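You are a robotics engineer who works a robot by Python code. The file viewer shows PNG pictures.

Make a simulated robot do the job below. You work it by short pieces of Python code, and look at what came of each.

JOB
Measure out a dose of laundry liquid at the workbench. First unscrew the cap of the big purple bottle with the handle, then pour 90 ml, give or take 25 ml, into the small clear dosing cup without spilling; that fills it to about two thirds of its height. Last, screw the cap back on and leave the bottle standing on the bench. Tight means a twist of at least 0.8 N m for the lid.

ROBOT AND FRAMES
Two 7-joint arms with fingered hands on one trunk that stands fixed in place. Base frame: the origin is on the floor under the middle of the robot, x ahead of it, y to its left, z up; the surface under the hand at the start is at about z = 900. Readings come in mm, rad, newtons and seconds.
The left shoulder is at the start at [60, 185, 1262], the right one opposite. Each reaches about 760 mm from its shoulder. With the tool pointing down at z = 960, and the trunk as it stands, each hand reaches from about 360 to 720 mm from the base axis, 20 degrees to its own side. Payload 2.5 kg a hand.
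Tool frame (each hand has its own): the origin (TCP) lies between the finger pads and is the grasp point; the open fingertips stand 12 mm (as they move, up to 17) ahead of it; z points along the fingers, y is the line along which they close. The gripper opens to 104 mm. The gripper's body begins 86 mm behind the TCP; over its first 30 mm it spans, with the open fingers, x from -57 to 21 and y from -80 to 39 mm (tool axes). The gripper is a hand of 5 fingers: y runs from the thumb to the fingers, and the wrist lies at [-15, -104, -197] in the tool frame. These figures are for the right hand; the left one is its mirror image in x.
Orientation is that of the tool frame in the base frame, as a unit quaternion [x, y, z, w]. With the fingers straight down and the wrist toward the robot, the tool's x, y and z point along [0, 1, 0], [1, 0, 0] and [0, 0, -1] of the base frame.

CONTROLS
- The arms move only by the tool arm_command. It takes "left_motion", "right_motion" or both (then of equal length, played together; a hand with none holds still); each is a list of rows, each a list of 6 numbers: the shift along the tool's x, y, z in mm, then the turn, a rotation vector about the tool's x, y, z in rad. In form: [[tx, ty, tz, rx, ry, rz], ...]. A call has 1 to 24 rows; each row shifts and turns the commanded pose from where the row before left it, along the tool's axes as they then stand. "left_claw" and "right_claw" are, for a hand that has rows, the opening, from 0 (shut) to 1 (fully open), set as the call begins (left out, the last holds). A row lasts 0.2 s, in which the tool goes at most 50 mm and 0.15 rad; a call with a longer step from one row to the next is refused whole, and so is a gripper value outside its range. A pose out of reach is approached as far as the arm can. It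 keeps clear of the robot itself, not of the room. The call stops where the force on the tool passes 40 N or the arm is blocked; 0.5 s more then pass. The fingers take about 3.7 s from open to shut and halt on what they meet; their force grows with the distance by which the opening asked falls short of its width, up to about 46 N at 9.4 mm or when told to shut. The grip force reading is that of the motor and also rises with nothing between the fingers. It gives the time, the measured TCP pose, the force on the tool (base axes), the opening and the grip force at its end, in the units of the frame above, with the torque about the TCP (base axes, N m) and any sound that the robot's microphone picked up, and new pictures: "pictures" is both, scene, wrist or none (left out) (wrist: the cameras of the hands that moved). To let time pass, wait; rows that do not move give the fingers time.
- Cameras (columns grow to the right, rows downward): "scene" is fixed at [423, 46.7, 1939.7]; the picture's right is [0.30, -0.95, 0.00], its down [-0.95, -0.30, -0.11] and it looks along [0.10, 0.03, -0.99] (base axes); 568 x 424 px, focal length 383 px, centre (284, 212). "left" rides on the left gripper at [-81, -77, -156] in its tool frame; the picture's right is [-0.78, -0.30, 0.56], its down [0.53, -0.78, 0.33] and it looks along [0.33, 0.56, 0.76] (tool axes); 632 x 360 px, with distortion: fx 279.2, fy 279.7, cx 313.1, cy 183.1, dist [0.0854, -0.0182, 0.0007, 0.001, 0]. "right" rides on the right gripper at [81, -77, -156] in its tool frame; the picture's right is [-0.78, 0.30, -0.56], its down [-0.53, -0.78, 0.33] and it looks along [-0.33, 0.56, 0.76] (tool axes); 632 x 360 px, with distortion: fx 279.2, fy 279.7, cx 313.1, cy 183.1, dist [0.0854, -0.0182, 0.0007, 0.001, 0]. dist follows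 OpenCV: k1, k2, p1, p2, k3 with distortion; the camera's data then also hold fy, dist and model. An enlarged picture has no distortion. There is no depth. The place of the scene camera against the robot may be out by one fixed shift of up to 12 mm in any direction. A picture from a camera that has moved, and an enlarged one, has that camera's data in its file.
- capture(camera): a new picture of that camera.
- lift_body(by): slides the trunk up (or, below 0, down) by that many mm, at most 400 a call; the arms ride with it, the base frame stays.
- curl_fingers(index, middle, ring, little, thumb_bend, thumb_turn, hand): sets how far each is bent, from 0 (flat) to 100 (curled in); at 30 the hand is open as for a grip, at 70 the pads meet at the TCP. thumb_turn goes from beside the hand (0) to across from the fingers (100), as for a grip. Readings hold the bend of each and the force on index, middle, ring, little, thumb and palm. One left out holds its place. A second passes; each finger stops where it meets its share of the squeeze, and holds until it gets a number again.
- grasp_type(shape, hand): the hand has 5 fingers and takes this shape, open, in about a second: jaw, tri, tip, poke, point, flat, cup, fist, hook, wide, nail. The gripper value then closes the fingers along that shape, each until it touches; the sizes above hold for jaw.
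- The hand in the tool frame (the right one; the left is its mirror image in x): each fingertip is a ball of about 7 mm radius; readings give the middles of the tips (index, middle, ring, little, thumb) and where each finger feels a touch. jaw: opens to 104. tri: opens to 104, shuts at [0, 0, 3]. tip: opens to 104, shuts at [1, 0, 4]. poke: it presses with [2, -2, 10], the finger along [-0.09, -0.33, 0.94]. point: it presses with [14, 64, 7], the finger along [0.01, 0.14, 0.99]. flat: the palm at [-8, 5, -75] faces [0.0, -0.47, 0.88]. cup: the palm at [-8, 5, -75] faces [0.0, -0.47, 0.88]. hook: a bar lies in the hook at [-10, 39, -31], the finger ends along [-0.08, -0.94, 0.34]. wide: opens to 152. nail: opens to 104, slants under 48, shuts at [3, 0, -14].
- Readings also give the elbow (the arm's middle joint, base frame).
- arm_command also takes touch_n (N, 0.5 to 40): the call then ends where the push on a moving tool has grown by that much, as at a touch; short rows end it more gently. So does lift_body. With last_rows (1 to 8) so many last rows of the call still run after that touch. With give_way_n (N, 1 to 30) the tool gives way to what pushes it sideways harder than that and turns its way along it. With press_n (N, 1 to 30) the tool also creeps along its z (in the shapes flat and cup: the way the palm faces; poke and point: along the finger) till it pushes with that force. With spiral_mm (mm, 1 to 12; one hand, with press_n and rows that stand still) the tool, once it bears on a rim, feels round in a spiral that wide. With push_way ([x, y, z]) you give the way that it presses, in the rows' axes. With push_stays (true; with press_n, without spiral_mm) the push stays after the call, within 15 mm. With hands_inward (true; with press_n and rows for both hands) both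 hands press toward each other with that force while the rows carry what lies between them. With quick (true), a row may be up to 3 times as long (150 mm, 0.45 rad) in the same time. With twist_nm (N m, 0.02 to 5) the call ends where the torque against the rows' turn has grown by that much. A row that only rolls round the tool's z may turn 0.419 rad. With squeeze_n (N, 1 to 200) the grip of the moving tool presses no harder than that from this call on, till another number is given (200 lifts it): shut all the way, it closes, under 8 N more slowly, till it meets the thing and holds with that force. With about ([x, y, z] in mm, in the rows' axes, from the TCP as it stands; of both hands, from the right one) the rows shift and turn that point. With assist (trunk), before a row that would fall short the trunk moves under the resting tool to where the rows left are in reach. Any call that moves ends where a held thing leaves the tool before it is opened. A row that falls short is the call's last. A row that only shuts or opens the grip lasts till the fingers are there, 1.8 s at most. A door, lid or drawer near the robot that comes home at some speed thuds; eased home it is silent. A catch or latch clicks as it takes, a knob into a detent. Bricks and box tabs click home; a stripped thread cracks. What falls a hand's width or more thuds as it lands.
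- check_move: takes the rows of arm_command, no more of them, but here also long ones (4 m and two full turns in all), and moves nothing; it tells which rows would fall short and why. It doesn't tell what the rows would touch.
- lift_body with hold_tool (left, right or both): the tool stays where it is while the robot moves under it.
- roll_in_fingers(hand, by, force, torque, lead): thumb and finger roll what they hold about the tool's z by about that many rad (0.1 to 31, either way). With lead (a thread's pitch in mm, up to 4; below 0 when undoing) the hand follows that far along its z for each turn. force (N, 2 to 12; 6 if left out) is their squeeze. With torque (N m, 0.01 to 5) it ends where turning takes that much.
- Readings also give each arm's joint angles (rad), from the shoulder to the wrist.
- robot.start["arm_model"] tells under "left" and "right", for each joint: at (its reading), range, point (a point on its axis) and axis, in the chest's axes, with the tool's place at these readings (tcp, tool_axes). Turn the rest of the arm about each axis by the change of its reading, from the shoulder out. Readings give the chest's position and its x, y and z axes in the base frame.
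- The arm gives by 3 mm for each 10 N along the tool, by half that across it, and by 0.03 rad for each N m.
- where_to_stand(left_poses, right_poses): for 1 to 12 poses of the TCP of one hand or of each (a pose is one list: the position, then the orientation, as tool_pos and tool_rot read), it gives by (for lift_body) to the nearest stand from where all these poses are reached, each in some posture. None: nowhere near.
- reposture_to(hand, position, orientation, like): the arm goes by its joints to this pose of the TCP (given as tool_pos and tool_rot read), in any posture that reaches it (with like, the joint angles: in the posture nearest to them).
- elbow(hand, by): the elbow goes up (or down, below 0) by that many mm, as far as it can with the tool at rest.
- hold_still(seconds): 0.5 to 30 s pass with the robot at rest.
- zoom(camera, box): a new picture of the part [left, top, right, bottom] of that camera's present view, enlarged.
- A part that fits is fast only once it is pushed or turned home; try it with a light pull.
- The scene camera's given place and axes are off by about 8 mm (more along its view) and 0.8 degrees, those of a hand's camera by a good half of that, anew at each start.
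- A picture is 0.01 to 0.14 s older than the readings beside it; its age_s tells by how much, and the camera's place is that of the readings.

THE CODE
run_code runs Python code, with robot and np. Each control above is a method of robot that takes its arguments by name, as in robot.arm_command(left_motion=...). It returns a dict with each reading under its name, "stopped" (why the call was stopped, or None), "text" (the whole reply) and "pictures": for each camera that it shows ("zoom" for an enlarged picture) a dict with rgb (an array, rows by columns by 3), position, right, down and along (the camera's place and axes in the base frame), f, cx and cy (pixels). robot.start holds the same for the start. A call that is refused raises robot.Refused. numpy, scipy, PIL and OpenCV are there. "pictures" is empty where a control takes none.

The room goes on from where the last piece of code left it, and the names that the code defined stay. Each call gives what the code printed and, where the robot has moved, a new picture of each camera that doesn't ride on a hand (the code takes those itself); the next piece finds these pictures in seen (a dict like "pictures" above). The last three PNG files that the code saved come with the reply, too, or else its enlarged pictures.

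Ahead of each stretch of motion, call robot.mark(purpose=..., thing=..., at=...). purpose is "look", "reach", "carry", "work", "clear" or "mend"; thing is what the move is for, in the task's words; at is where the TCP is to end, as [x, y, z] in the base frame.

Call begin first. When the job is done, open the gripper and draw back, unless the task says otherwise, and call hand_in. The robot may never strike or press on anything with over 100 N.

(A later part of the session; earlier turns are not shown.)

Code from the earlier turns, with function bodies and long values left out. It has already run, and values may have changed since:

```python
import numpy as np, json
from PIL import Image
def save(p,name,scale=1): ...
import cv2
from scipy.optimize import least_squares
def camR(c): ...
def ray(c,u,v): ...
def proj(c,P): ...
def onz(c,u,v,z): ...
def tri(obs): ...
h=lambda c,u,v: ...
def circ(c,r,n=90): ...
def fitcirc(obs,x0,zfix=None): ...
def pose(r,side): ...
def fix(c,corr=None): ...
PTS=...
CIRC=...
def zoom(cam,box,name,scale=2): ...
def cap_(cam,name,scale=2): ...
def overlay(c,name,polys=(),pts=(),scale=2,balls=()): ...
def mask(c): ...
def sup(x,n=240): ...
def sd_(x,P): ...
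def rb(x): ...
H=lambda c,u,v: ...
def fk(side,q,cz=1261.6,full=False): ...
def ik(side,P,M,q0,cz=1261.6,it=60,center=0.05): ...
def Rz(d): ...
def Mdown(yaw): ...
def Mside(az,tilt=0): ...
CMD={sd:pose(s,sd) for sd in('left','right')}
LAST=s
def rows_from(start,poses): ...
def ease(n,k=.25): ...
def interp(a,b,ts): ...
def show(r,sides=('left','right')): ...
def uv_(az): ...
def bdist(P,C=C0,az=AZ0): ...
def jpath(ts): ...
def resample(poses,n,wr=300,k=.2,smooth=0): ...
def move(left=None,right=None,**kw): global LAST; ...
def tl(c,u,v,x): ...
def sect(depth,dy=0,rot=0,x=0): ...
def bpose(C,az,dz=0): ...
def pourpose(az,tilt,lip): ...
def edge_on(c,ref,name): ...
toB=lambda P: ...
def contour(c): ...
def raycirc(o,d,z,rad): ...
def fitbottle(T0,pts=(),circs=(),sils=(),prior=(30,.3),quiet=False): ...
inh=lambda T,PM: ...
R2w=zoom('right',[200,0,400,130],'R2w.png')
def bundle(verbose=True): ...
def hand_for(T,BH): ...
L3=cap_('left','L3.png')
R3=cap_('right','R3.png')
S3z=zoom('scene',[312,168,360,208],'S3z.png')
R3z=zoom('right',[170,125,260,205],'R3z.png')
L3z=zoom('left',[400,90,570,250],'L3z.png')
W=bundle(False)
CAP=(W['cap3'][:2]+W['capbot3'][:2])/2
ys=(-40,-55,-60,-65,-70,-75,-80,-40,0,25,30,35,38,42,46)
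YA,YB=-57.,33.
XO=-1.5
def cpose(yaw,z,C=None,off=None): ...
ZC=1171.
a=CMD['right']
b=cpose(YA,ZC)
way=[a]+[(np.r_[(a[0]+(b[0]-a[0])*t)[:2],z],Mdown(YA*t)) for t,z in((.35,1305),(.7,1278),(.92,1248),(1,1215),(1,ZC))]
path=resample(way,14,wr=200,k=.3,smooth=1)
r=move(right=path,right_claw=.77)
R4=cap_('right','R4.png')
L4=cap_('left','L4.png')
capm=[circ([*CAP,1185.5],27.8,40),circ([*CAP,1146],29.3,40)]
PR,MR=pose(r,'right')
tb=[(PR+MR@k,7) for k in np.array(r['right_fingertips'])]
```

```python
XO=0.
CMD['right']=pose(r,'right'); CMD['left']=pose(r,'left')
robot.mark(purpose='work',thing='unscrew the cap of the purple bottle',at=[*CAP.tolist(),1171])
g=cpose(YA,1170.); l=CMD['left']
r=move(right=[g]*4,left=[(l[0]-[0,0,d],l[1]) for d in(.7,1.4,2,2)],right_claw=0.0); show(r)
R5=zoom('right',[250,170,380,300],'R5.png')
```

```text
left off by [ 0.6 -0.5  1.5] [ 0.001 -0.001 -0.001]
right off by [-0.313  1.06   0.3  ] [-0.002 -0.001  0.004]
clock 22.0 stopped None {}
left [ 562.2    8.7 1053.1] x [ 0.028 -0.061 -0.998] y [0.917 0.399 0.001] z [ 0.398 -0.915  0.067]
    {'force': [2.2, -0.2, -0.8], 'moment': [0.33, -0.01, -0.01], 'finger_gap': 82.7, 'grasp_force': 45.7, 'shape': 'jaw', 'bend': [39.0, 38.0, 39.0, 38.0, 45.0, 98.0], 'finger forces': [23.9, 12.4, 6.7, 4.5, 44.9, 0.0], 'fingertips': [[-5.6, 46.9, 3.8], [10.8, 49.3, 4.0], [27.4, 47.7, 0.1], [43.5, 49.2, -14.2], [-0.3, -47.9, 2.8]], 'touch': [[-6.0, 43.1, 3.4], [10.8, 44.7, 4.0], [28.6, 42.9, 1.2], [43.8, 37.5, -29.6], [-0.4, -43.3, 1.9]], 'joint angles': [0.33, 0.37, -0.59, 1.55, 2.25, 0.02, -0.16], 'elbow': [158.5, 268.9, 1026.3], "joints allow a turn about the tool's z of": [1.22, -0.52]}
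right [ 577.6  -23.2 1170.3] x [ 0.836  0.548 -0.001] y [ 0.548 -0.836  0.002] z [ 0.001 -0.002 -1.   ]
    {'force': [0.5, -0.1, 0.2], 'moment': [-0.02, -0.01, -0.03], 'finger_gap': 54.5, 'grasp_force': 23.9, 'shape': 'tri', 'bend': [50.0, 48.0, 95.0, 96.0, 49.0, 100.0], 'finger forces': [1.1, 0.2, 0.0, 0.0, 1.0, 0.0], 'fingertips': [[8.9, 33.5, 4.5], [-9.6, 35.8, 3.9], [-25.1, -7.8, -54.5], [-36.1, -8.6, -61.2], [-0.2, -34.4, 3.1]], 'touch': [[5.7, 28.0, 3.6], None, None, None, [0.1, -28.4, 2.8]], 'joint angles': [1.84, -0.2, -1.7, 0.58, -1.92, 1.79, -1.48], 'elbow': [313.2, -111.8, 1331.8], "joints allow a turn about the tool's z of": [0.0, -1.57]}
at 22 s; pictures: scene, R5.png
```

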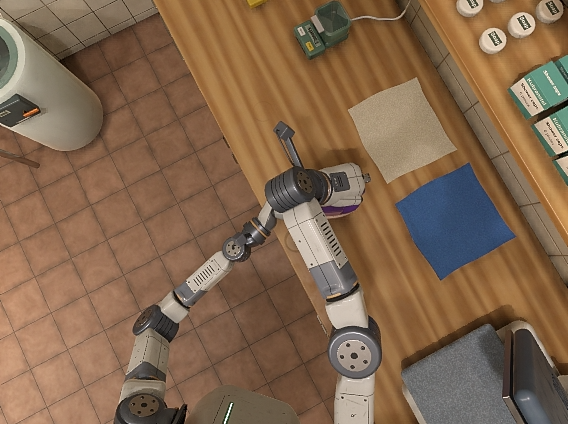

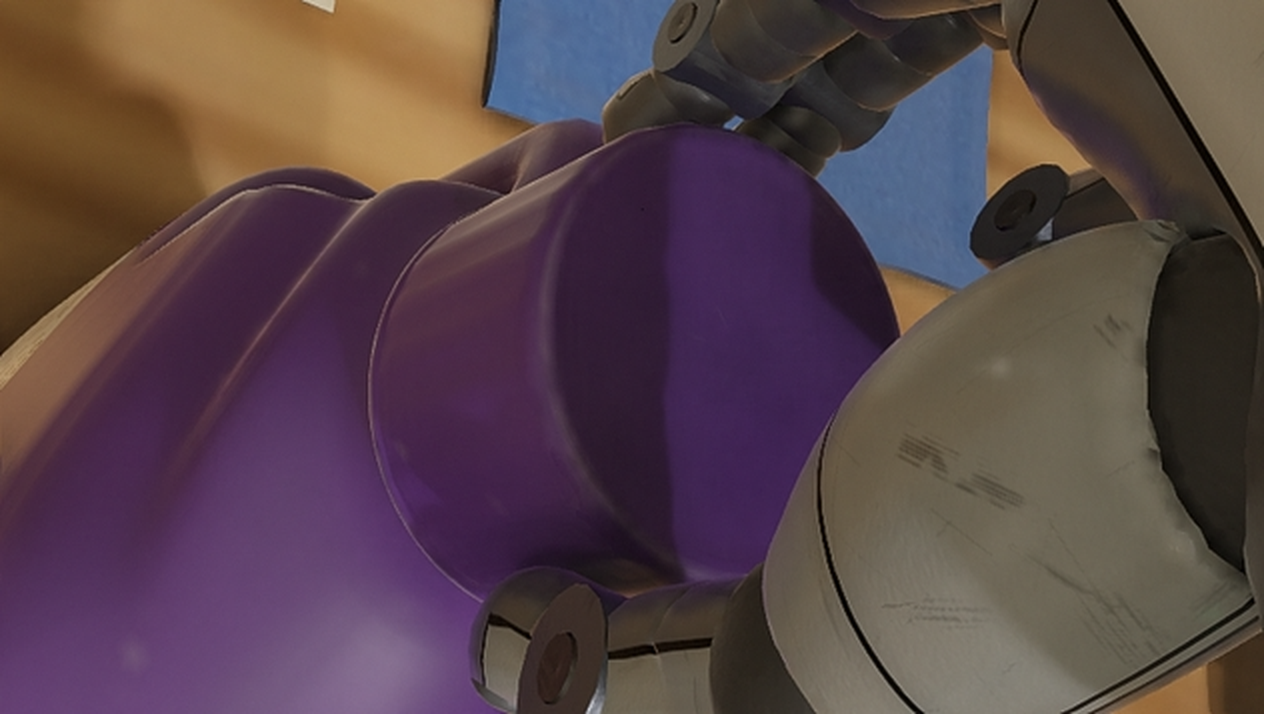

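```python
def raw(**kw):
    global LAST
    r=robot.arm_command(**kw); LAST=r
    for sd in('left','right'): CMD[sd]=pose(r,sd)
    return r
def yawof(r): M=pose(r,'right')[1]; return np.degrees(np.arctan2(M[1,1],M[0,1]))
def brief(r):
    print('t',r['clock'],r['stopped'],[l for l in r['text'].split('\n') if any(w in l for w in('sound','heard','click','thud','crack'))])
    print(' R',r['right_tool_pos'],'yaw %.1f'%yawof(r),'F',r['right_force'],'M',r['right_moment'],'gap',r['right_finger_gap'],r['right_finger forces'],[r['right_fingertips'][i] for i in(0,1,4)])
    print(' L',r['left_tool_pos'],'F',r['left_force'],'M',r['left_moment'],'gap',r['left_finger_gap'],r['left_finger forces'])
Z6=[0,0,0,0,0,0]
r=raw(right_motion=[Z6],right_claw=0.0); brief(r)
R5=zoom('right',[250,170,380,300],'R5.png')
if r['right_finger forces'][4]>30:
    r=raw(right_motion=[[0,0,-.02,0,0,-a] for a in(.03,.05,.06,.07,.07,.07)],twist_nm=2.2); brief(r)
R6=zoom('right',[250,170,380,300],'R6.png'); L6=cap_('left','L6.png'); edge_on(L6,L3,'L6.png')
```

```text
t 23.7 None []
 R [577.2, -22.3, 1170.9] yaw -56.9 F [-0.3, 0.1, 0.0] M [-0.03, -0.01, 0.0] gap 39.8 [16.5, 16.3, 0.0, 0.1, 32.2, 0.0] [[9.4, 31.0, 3.4], [-9.7, 33.2, 4.1], [0.2, -32.8, 2.7]]
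 L [562.3, 8.9, 1052.9] F [1.6, 0.5, 1.0] M [0.38, -0.17, -0.05] gap 82.8 [24.4, 12.1, 6.3, 5.4, 45.1, 0.0]
t 25.4 None []
 R [577.5, -22.1, 1171.1] yaw -38.0 F [0.2, -1.6, -0.7] M [-0.07, 0.03, -0.66] gap 38.8 [23.5, 22.5, 0.0, 0.1, 45.8, 0.1] [[4.9, 30.9, 3.6], [-12.7, 29.6, 3.6], [11.2, -30.4, 2.8]]
 L [563.4, 10.5, 1052.6] F [1.1, 2.9, 1.7] M [0.34, -0.07, 0.61] gap 83.0 [24.8, 13.1, 6.8, 4.4, 45.7, 0.0]
at 25 s; pictures: scene, R5.png, R6.png, L6.png
```

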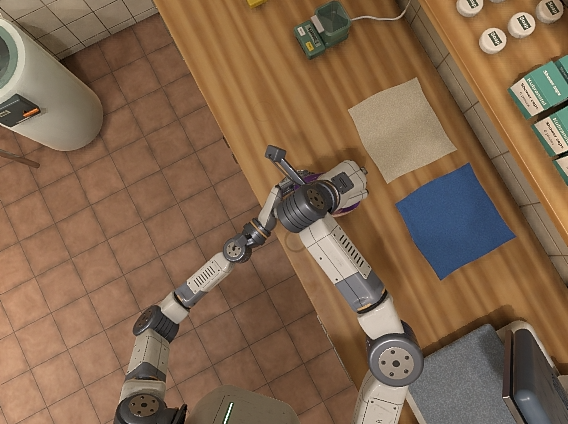

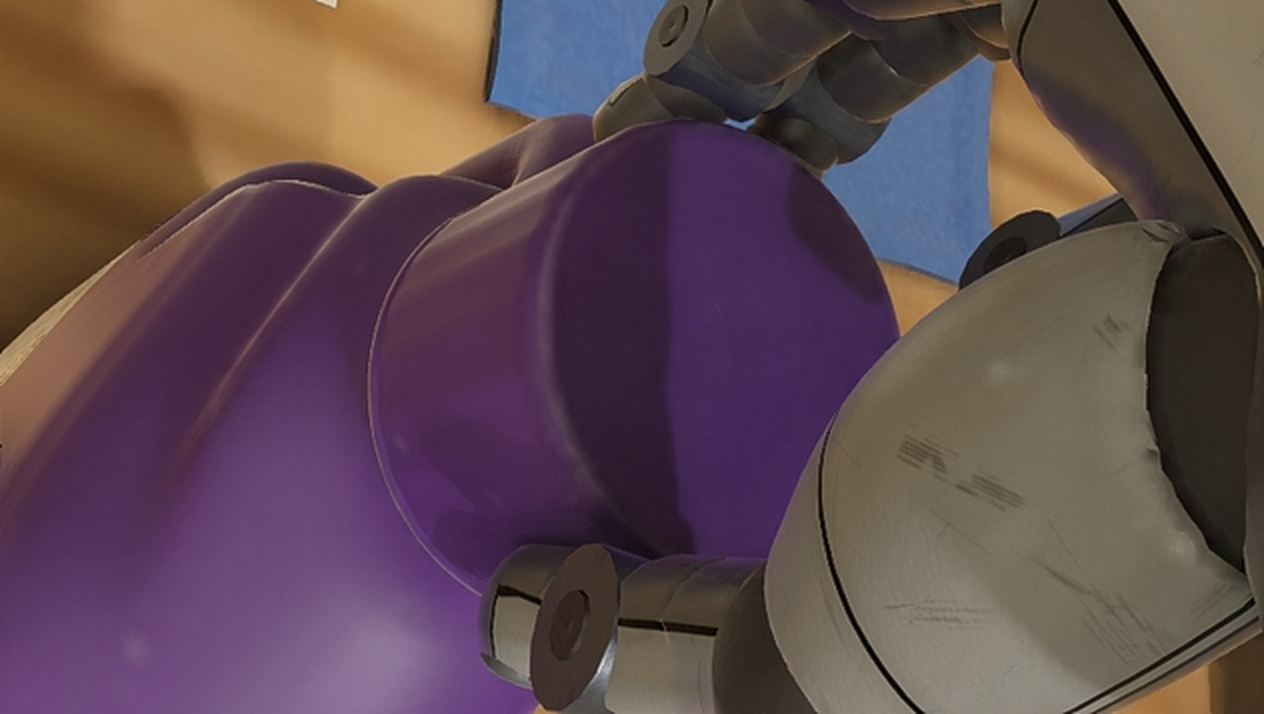

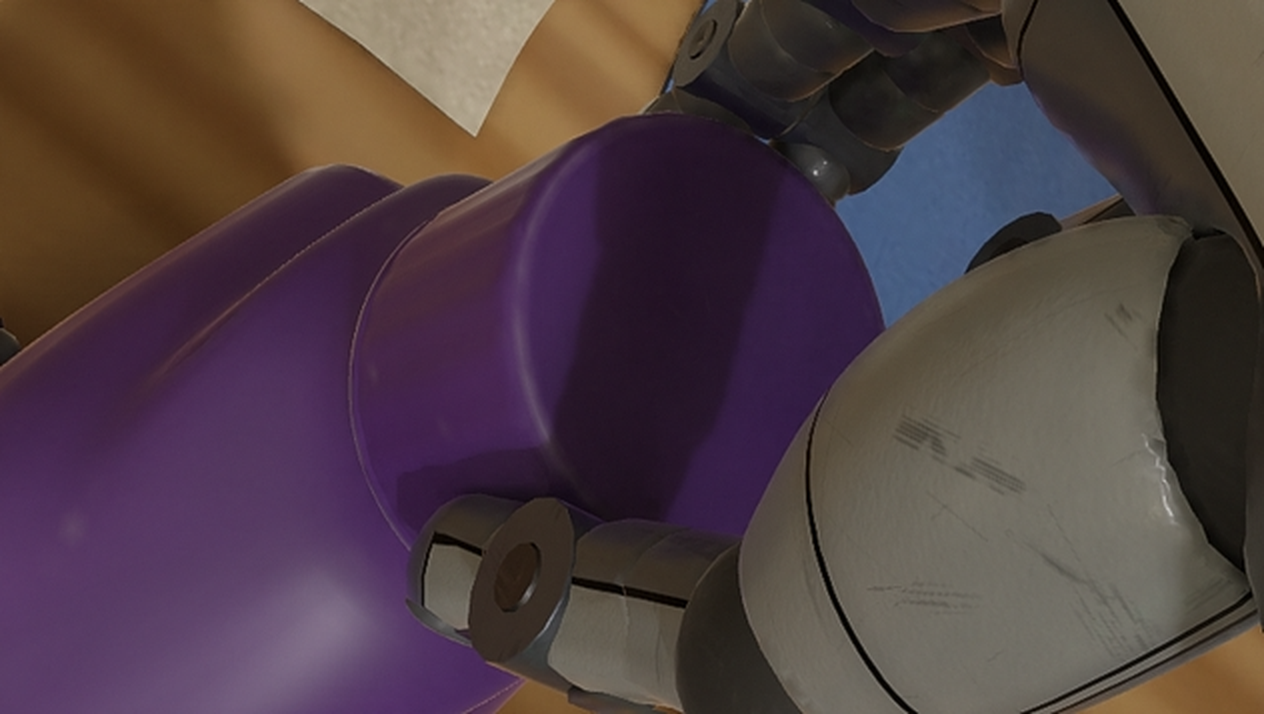

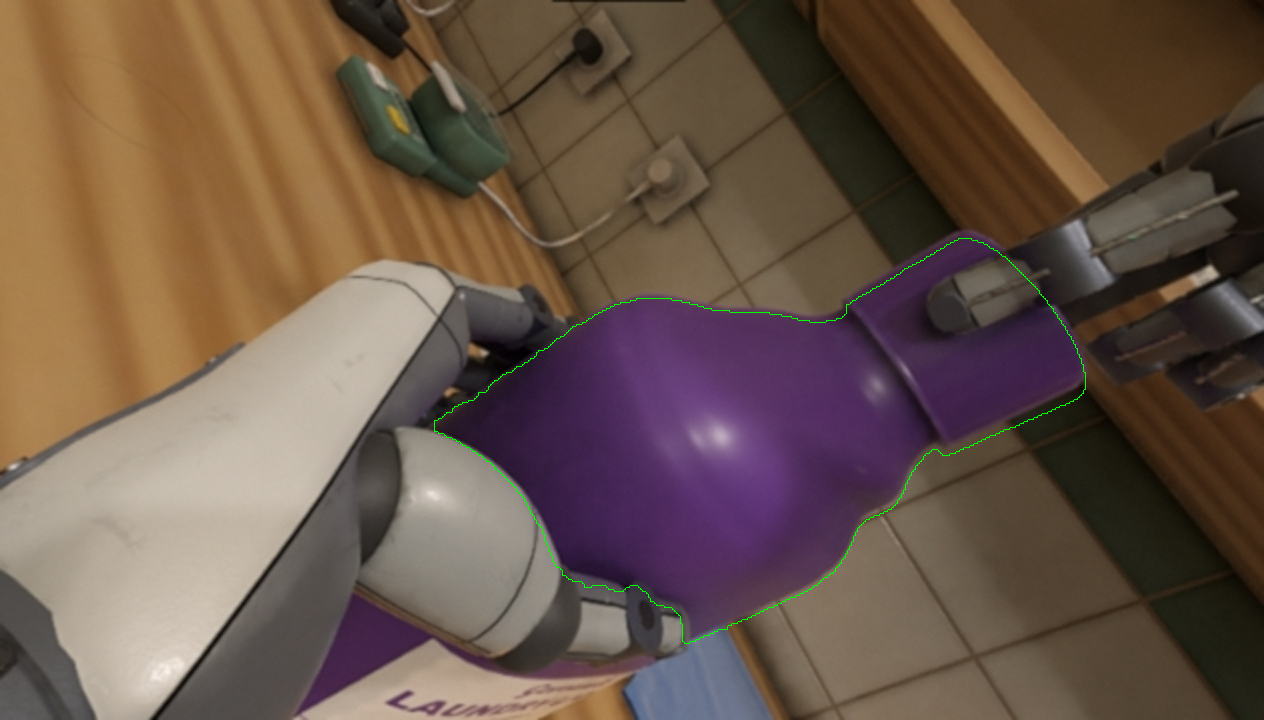

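```python
r=raw(right_motion=[[0,0,-.02,0,0,-a] for a in(.06,.07,.07)],twist_nm=1.2); brief(r)
R7=zoom('right',[250,170,380,300],'R7.png'); L6=cap_('left','L6.png'); edge_on(L6,L3,'L6.png')
```

```text
t 26.3 None []
 R [578.3, -24.0, 1171.2] yaw -27.6 F [0.5, -2.7, -0.4] M [-0.15, -0.08, -1.23] gap 38.4 [23.9, 24.1, 0.0, 0.0, 50.1, 0.0] [[4.3, 31.7, 3.4], [-13.1, 27.4, 2.9], [15.6, -30.0, 1.8]]
 L [563.8, 10.3, 1052.7] F [-0.4, 2.2, 2.4] M [0.25, 0.01, 1.22] gap 82.8 [24.6, 13.2, 7.5, 2.3, 45.2, 0.0]
at 26 s; pictures: scene, R7.png, L6.png
```

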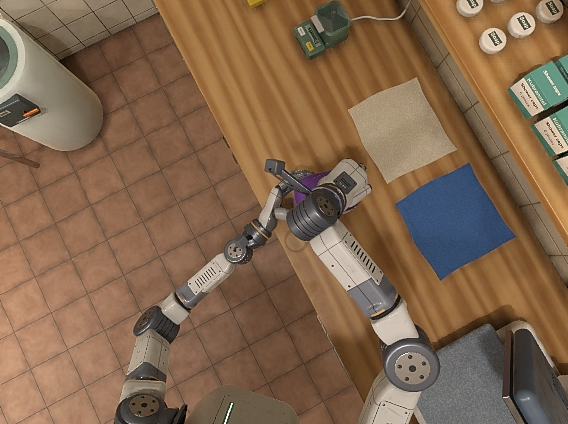

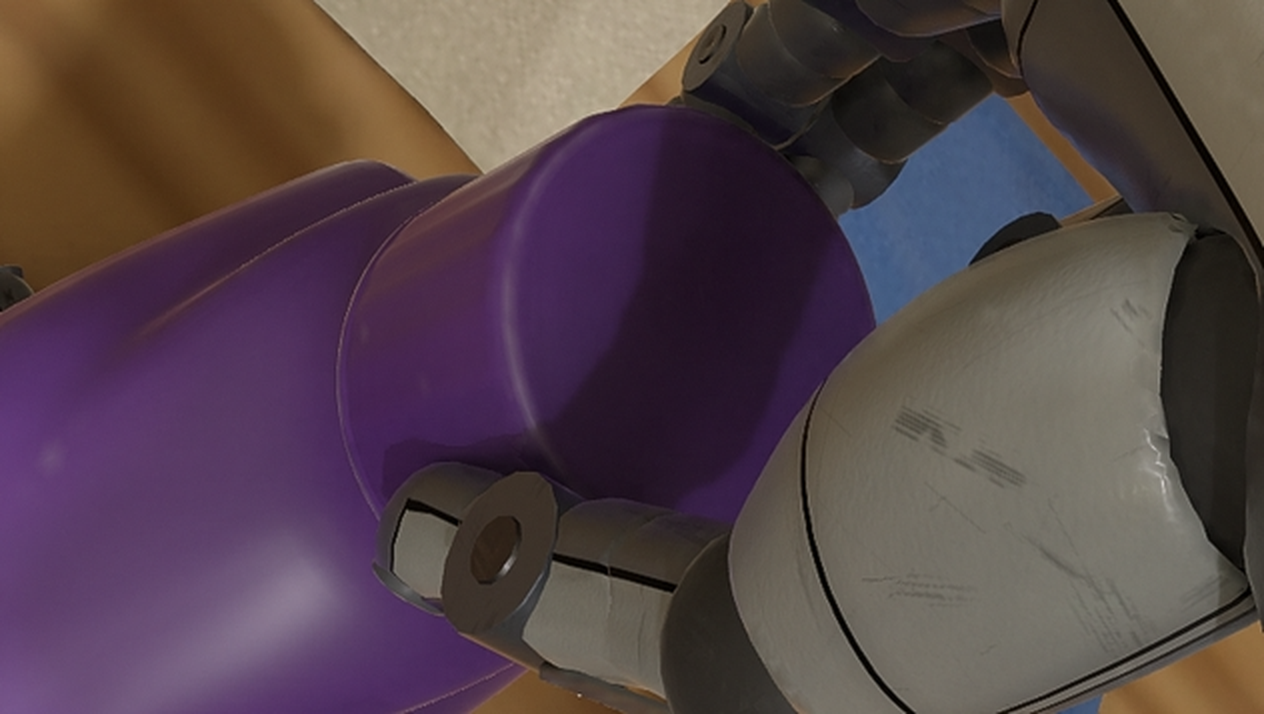

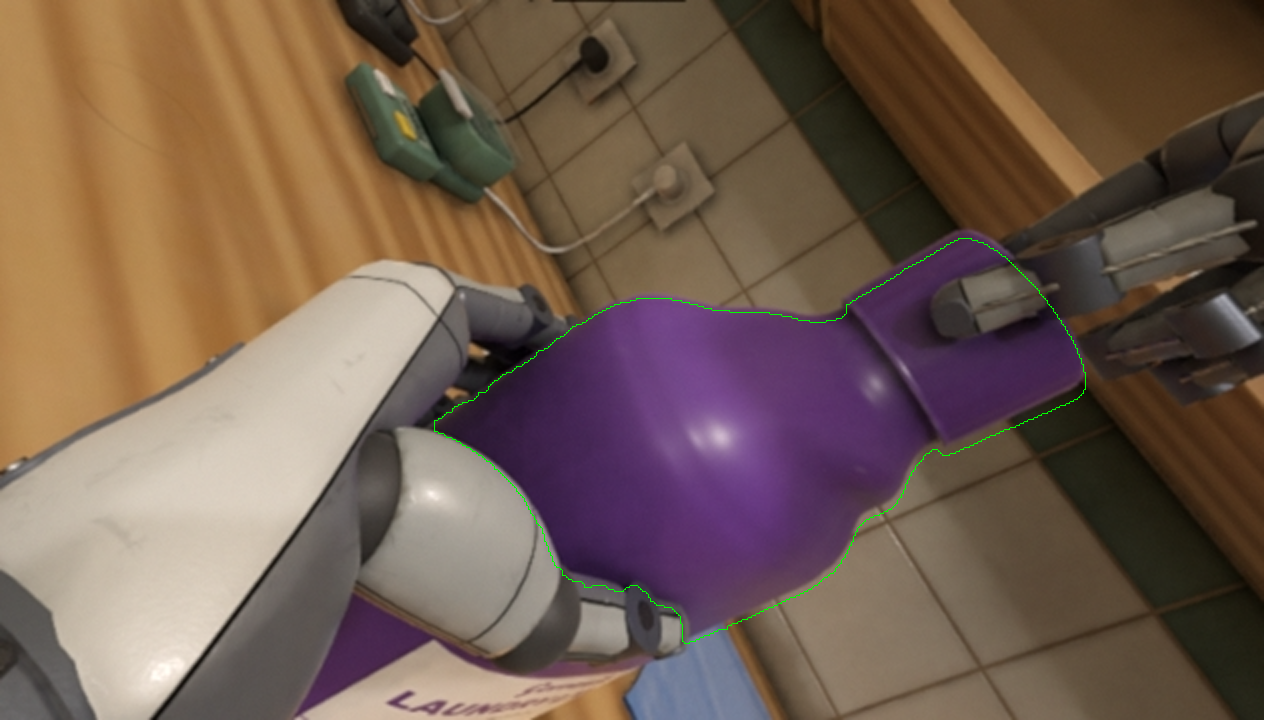

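```python
r=raw(right_motion=[[0,0,-.03,0,0,-a] for a in(.06,.07,.07,.07)],twist_nm=1.0); brief(r)
R8=zoom('right',[250,170,380,300],'R8.png'); L6=cap_('left','L6.png'); edge_on(L6,L3,'L6.png')
```

```text
t 27.6 None []
 R [579.1, -26.8, 1171.0] yaw -12.6 F [2.4, -4.9, -0.3] M [-0.55, -0.31, -1.48] gap 34.8 [27.8, 27.6, 0.1, 0.0, 54.5, 0.0] [[7.0, 30.8, 3.9], [-12.1, 24.1, 3.6], [27.4, -26.4, 0.0]]
 L [563.1, 10.7, 1053.9] F [0.3, 4.6, 3.2] M [0.16, 0.09, 1.5] gap 82.4 [24.6, 14.0, 7.6, 2.6, 45.5, 0.0]
at 28 s; pictures: scene, R8.png, L6.png
```

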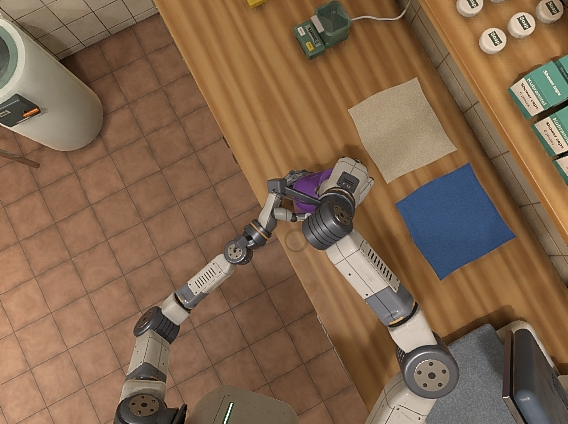

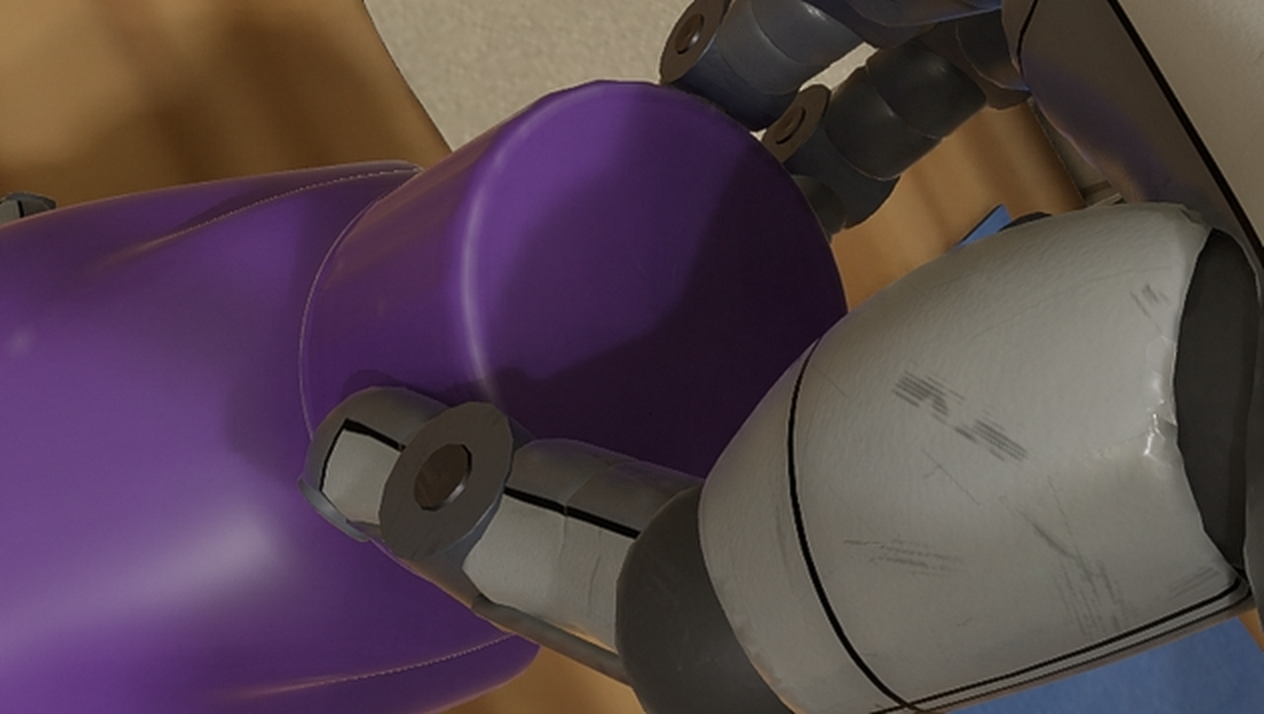

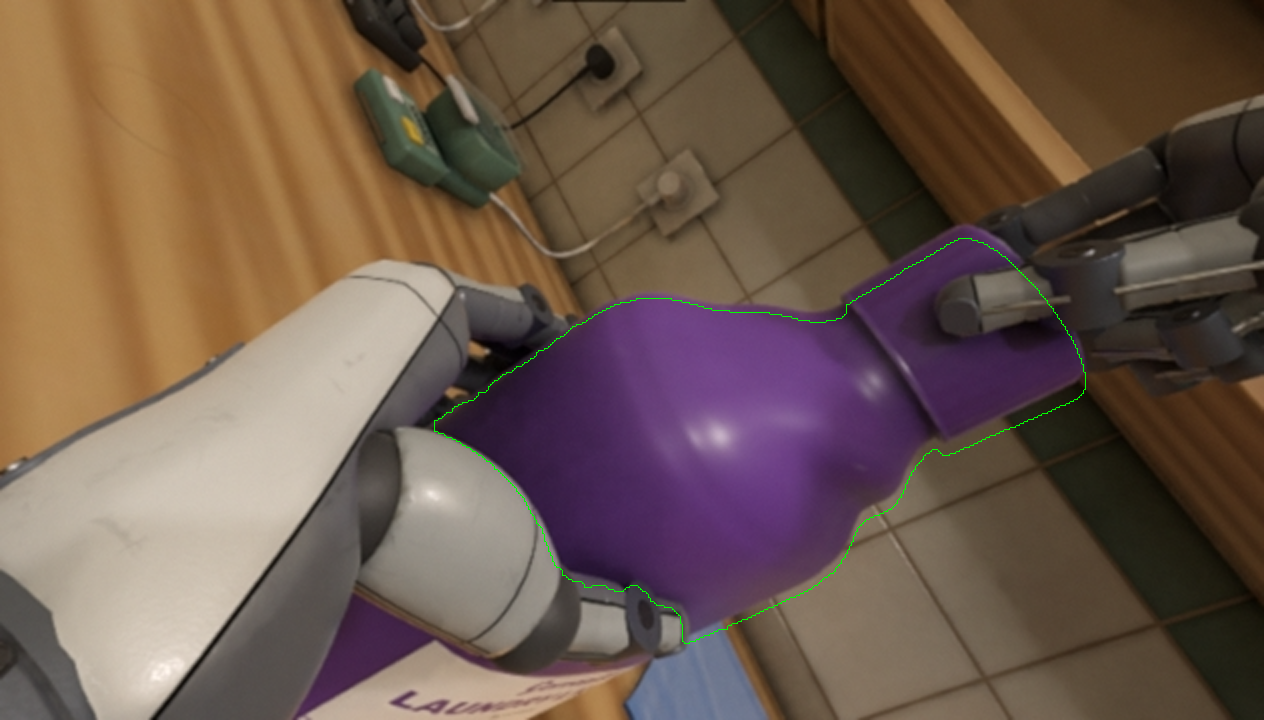

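```python
print(r['text'])
def enh(c,name,box,sc=3):
    a=np.asarray(c['rgb']).astype(np.float32)[box[1]:box[3],box[0]:box[2]]; g=a.mean(2); hp=cv2.GaussianBlur(g,(0,0),1.0)-cv2.GaussianBlur(g,(0,0),6)
    return np.clip(128+hp*22,0,255).astype(np.uint8)
ims=[enh(c,'',[130,30,460,310]) for c in(R5,R6,R7,R8)]
Image.fromarray(cv2.resize(np.vstack([np.hstack(ims[:2]),np.hstack(ims[2:])]),None,fx=2,fy=2,interpolation=cv2.INTER_CUBIC)).save('enh.png')
```

```text
clock: 27.6
left_tool_pos: [563.1, 10.7, 1053.9]
left_tool_rot: [0.358, 0.58, -0.388, 0.62]
left_force: [0.3, 4.6, 3.2]
left_moment: [0.16, 0.09, 1.5]
left_finger_gap: 82.4
left_grasp_force: 46.4
left_shape: jaw
left_bend: [39.0, 38.0, 39.0, 41.0, 46.0, 98.0]
left_finger forces: [24.6, 14.0, 7.6, 2.6, 45.5, 0.0]
left_fingertips: [[-6.2, 48.0, 4.1], [11.1, 49.0, 2.9], [26.6, 49.0, 0.4], [42.9, 49.0, -15.5], [-0.8, -46.2, 3.9]]
left_touch: [[-6.3, 43.6, 4.5], [11.1, 45.8, 3.9], [27.6, 44.3, 0.5], [44.6, 40.4, -21.8], [-0.2, -44.2, 3.0]]
left_joint angles: [0.318, 0.361, -0.593, 1.571, 2.244, 0.089, -0.162]
left_elbow: [155.2, 268.4, 1026.4]
right_tool_pos: [579.1, -26.8, 1171.0]
right_tool_rot: [0.78, 0.625, -0.001, 0.009]
right_force: [2.4, -4.9, -0.3]
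right_moment: [-0.55, -0.31, -1.48]
right_finger_gap: 34.8
right_grasp_force: 46.4
right_shape: tri
right_bend: [52.0, 58.0, 100.0, 100.0, 55.0, 85.0]
right_finger forces: [27.8, 27.6, 0.1, 0.0, 54.5, 0.0]
right_fingertips: [[7.0, 30.8, 3.9], [-12.1, 24.1, 3.6], [-25.8, -4.8, -66.3], [-36.6, -5.1, -70.7], [27.4, -26.4, 0.0]]
right_touch: [[8.0, 28.6, 4.4], [-8.9, 21.1, 5.5], -, -, [25.2, -24.4, -1.1]]
right_joint angles: [1.845, 0.213, -1.613, 1.213, -1.948, 1.463, -1.92]
right_elbow: [319.1, -224.4, 1331.8]
right joints allow a turn about the tool's z of: [0.873, -0.698]
trunk travel left (down, up): [-657.0, 283.0]
chest position: [0.3, 0.0, 1261.8]
chest axes: [[1.0, 0.0, -0.0001], [0.0, 1.0, 0.0001], [0.0001, -0.0001, 1.0]]
at 28 s; pictures: enh.png
```

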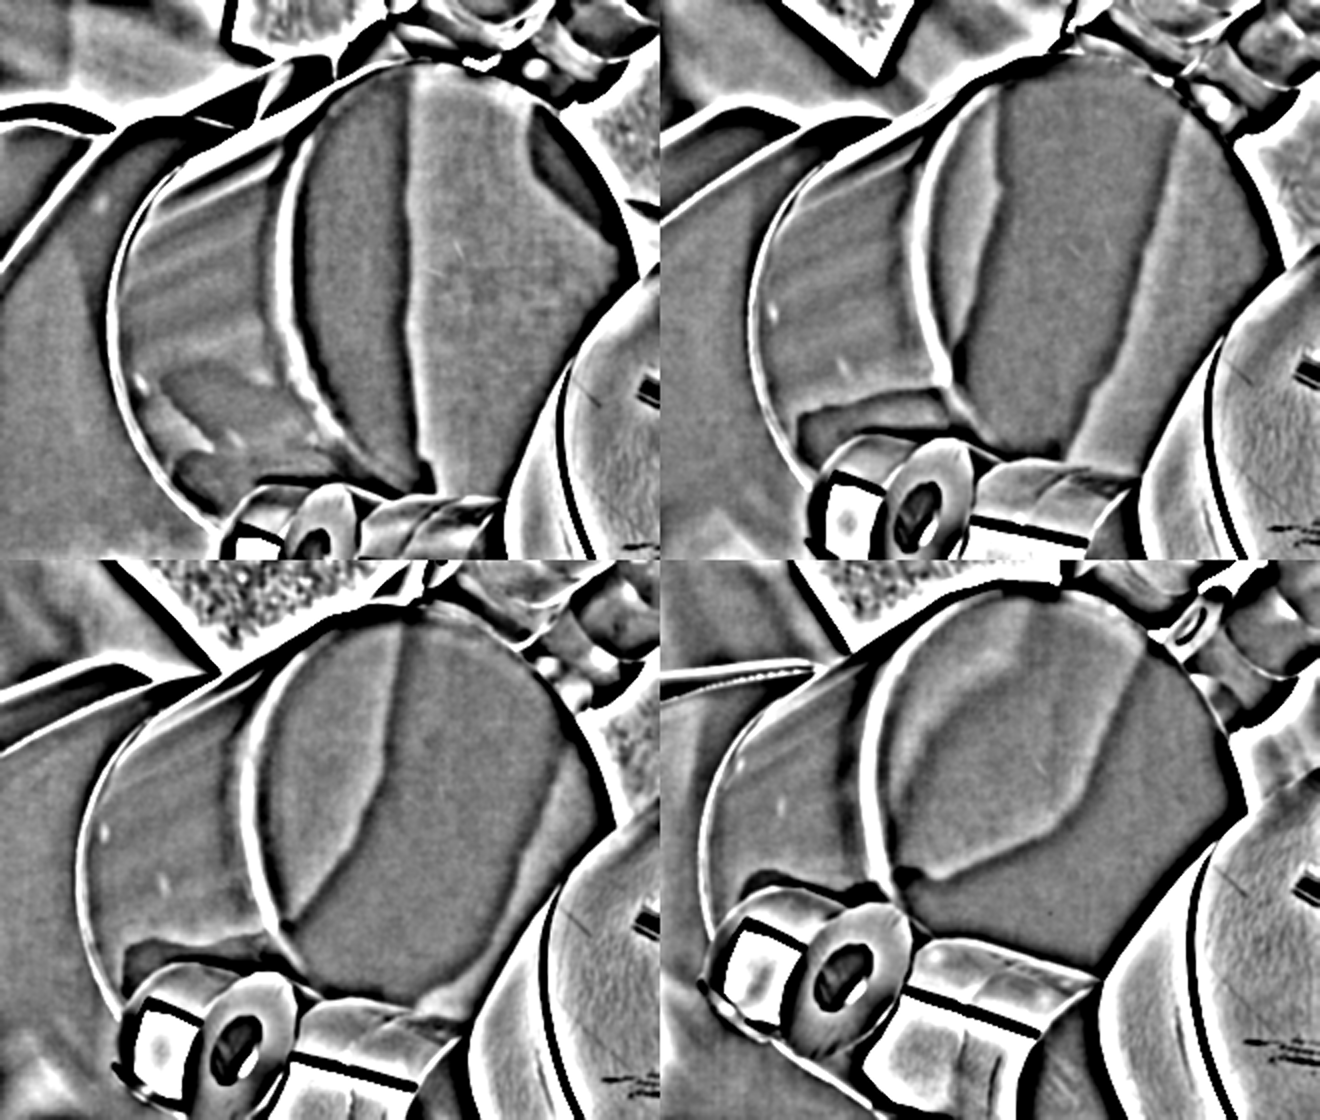

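```python
def capang(c,rimpts,marks,spot=None,zb=1146):
    cc,_=fitcirc([(fix(c),rimpts)],[*CAP,zb,29.2],zb)
    f=least_squares(lambda x:[np.hypot(*(onz(fix(c),u/2,v/2,zb)[:2]-x))-29.2 for u,v in rimpts],CAP); C=f.x; out=[]
    for u,v in marks:
        o,d=ray(fix(c),u/2,v/2); a=d[:2]@d[:2]; b=2*(o[:2]-C)@d[:2]; cc_=(o[:2]-C)@(o[:2]-C)-28.5**2; t=(-b-np.sqrt(b*b-4*a*cc_))/2/a; P=o+t*d
        out.append((round(np.degrees(np.arctan2(P[1]-C[1],P[0]-C[0])),1),round(P[2],1)))
    sp=None
    if spot: P=onz(fix(c),spot[0]/2,spot[1]/2,1114); sp=np.degrees(np.arctan2(P[1]-C[1],P[0]-C[0]))
    print(C,out,sp)
capang(R5,[(368,385),(420,240),(400,510),(470,590)],[(402,442),(495,499)],(136,652))
capang(R6,[(349,375),(405,238),(380,505)],[(374,376),(445,428)],(72,527))
capang(R7,[(337,370),(395,230),(365,490)],[(363,332),(423,384)],(50,458))
capang(R8,[(300,350),(345,228),(306,420)],[(341,265),(381,307)],(20,342))
```

```text
[578.687 -27.376] [(np.float64(74.9), np.float64(1152.0)), (np.float64(94.5), np.float64(1167.3))] 91.18881430960406
[580.015 -24.31 ] [(np.float64(77.4), np.float64(1151.7)), (np.float64(95.7), np.float64(1167.4))] 92.17141213144967
[581.018 -22.038] [(np.float64(78.3), np.float64(1150.9)), (np.float64(97.3), np.float64(1166.7))] 94.27754450641584
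[582.788 -19.557] [(np.float64(79.5), np.float64(1151.3)), (np.float64(98.2), np.float64(1166.6))] 95.54628925790166
at 28 s; pictures: none, as the robot has not moved
```

```python
r=raw(right_motion=[[0,0,-.01,0,0,-a] for a in(.02,.02,.025,.025)],right_claw=0.0,squeeze_n=33); brief(r); print(r['right_bend'],r['right_touch'],r['right_grasp_force'])
R9=zoom('right',[250,170,380,300],'R9.png'); L6=cap_('left','L6.png'); edge_on(L6,L3,'L6.png')
```

```text
t 28.8 None []
 R [579.3, -26.8, 1171.3] yaw -7.5 F [2.8, -5.7, -0.5] M [-0.48, -0.35, -1.5] gap 35.5 [23.0, 25.1, 0.0, 0.1, 46.2, 0.0] [[7.4, 30.0, 5.2], [-11.0, 24.0, 3.5], [28.2, -28.2, 0.5]]
 L [562.7, 11.0, 1053.9] F [-2.5, 5.4, 3.7] M [0.24, 0.06, 1.5] gap 82.1 [24.3, 14.0, 7.6, 2.6, 46.2, 0.0]
[52.0, 57.0, 100.0, 100.0, 55.0, 85.0] [[9.3, 27.4, 4.1], [-7.2, 21.2, 6.0], None, None, [24.6, -25.1, -1.0]] 33.4
at 29 s; pictures: scene, R9.png, L6.png
```

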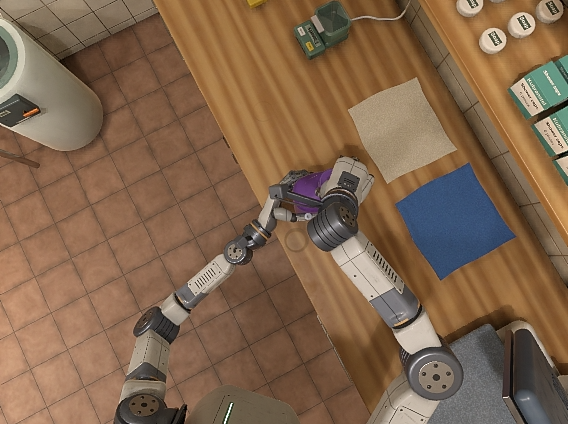

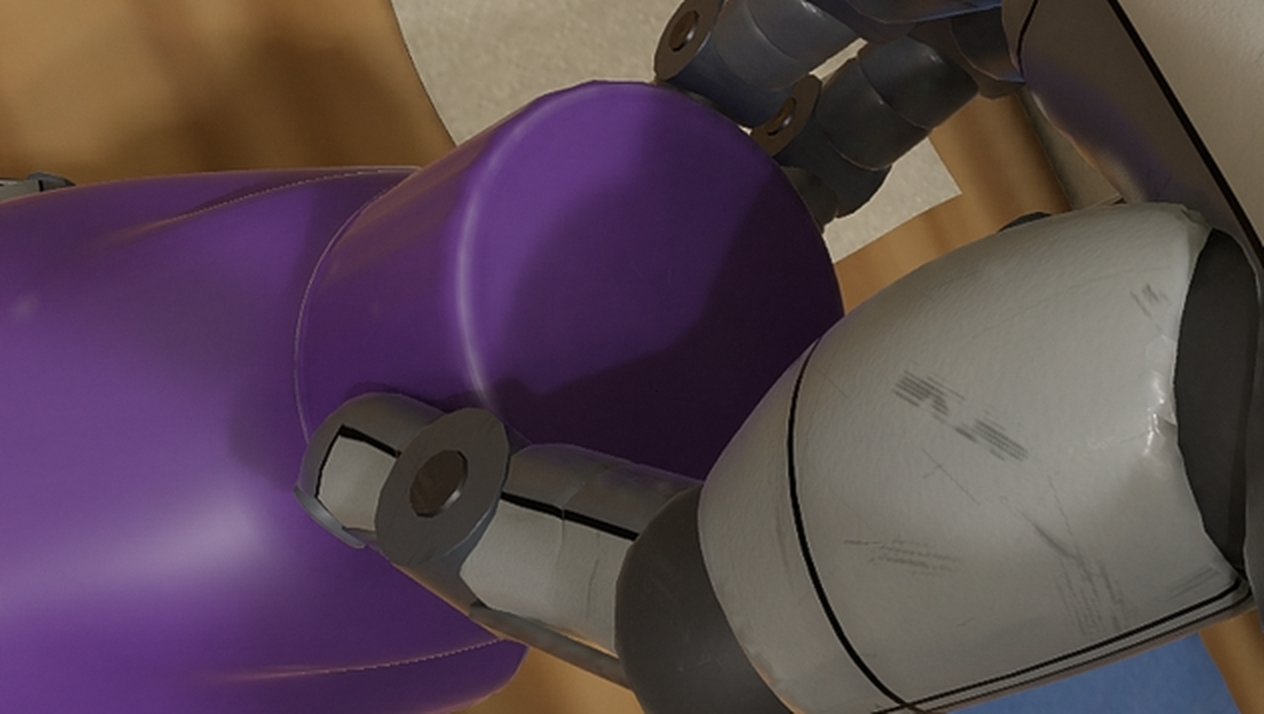

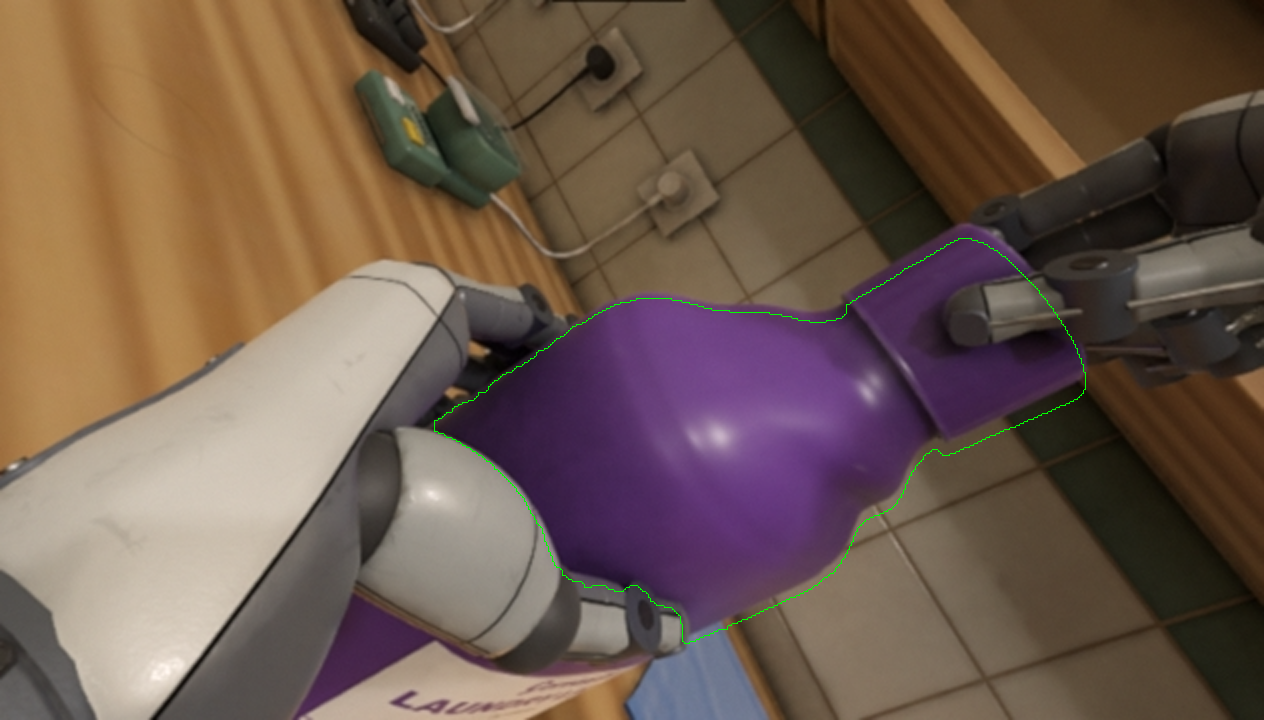

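```python
ims=[enh(c,'',[130,30,460,310]) for c in(R8,R9)]
Image.fromarray(cv2.resize(np.hstack(ims),None,fx=2,fy=2,interpolation=cv2.INTER_CUBIC)).save('enh.png')
```

```text
at 29 s; pictures: enh.png
```

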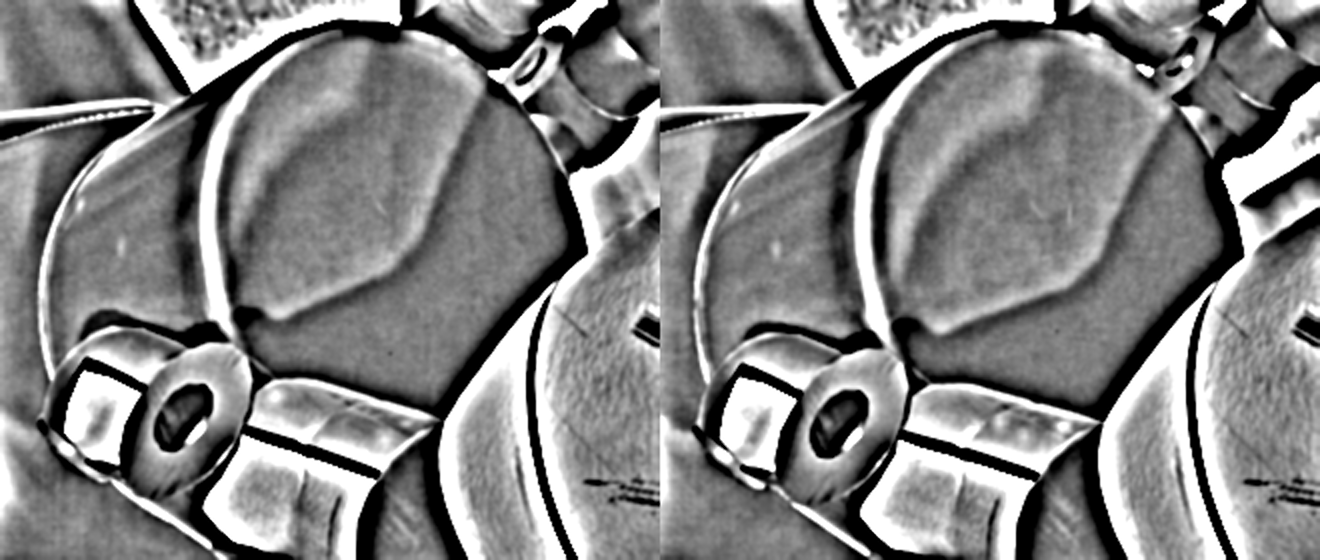

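```python
r=raw(right_motion=[[0,0,-.05,0,0,-a] for a in(.04,.06,.07,.08,.09,.1,.1,.08,.04)]); brief(r); print(r['right_bend'],r['right_touch'],r['right_joint angles'],r['right_elbow'])
R10=zoom('right',[250,170,380,300],'R10.png'); L6=cap_('left','L6.png'); edge_on(L6,L3,'L6.png')
Image.fromarray(cv2.resize(np.hstack([enh(c,'',[130,30,460,310]) for c in(R5,R10)]),None,fx=2,fy=2,interpolation=cv2.INTER_CUBIC)).save('enh.png')
```

```text
t 30.9 None []
 R [576.9, -20.7, 1172.0] yaw 33.3 F [-3.2, -1.5, -1.7] M [-0.09, 0.15, 0.03] gap 38.0 [15.0, 14.9, 0.0, 0.0, 32.2, 0.1] [[10.0, 27.7, 4.3], [-7.9, 31.1, 3.5], [-0.6, -33.8, 2.7]]
 L [562.3, 7.5, 1054.1] F [3.7, -0.4, 2.8] M [0.16, 0.04, 0.1] gap 82.4 [25.5, 13.1, 7.7, 1.5, 45.1, 0.0]
[54.0, 52.0, 100.0, 100.0, 55.0, 100.0] [[8.6, 24.0, 3.4], [-8.0, 27.2, 3.7], None, None, [-1.1, -30.2, 2.8]] [1.738, 0.375, -1.442, 1.192, -1.653, 1.182, -2.873] [315.1, -266.6, 1308.8]
at 31 s; pictures: scene, R10.png, L6.png, enh.png
```

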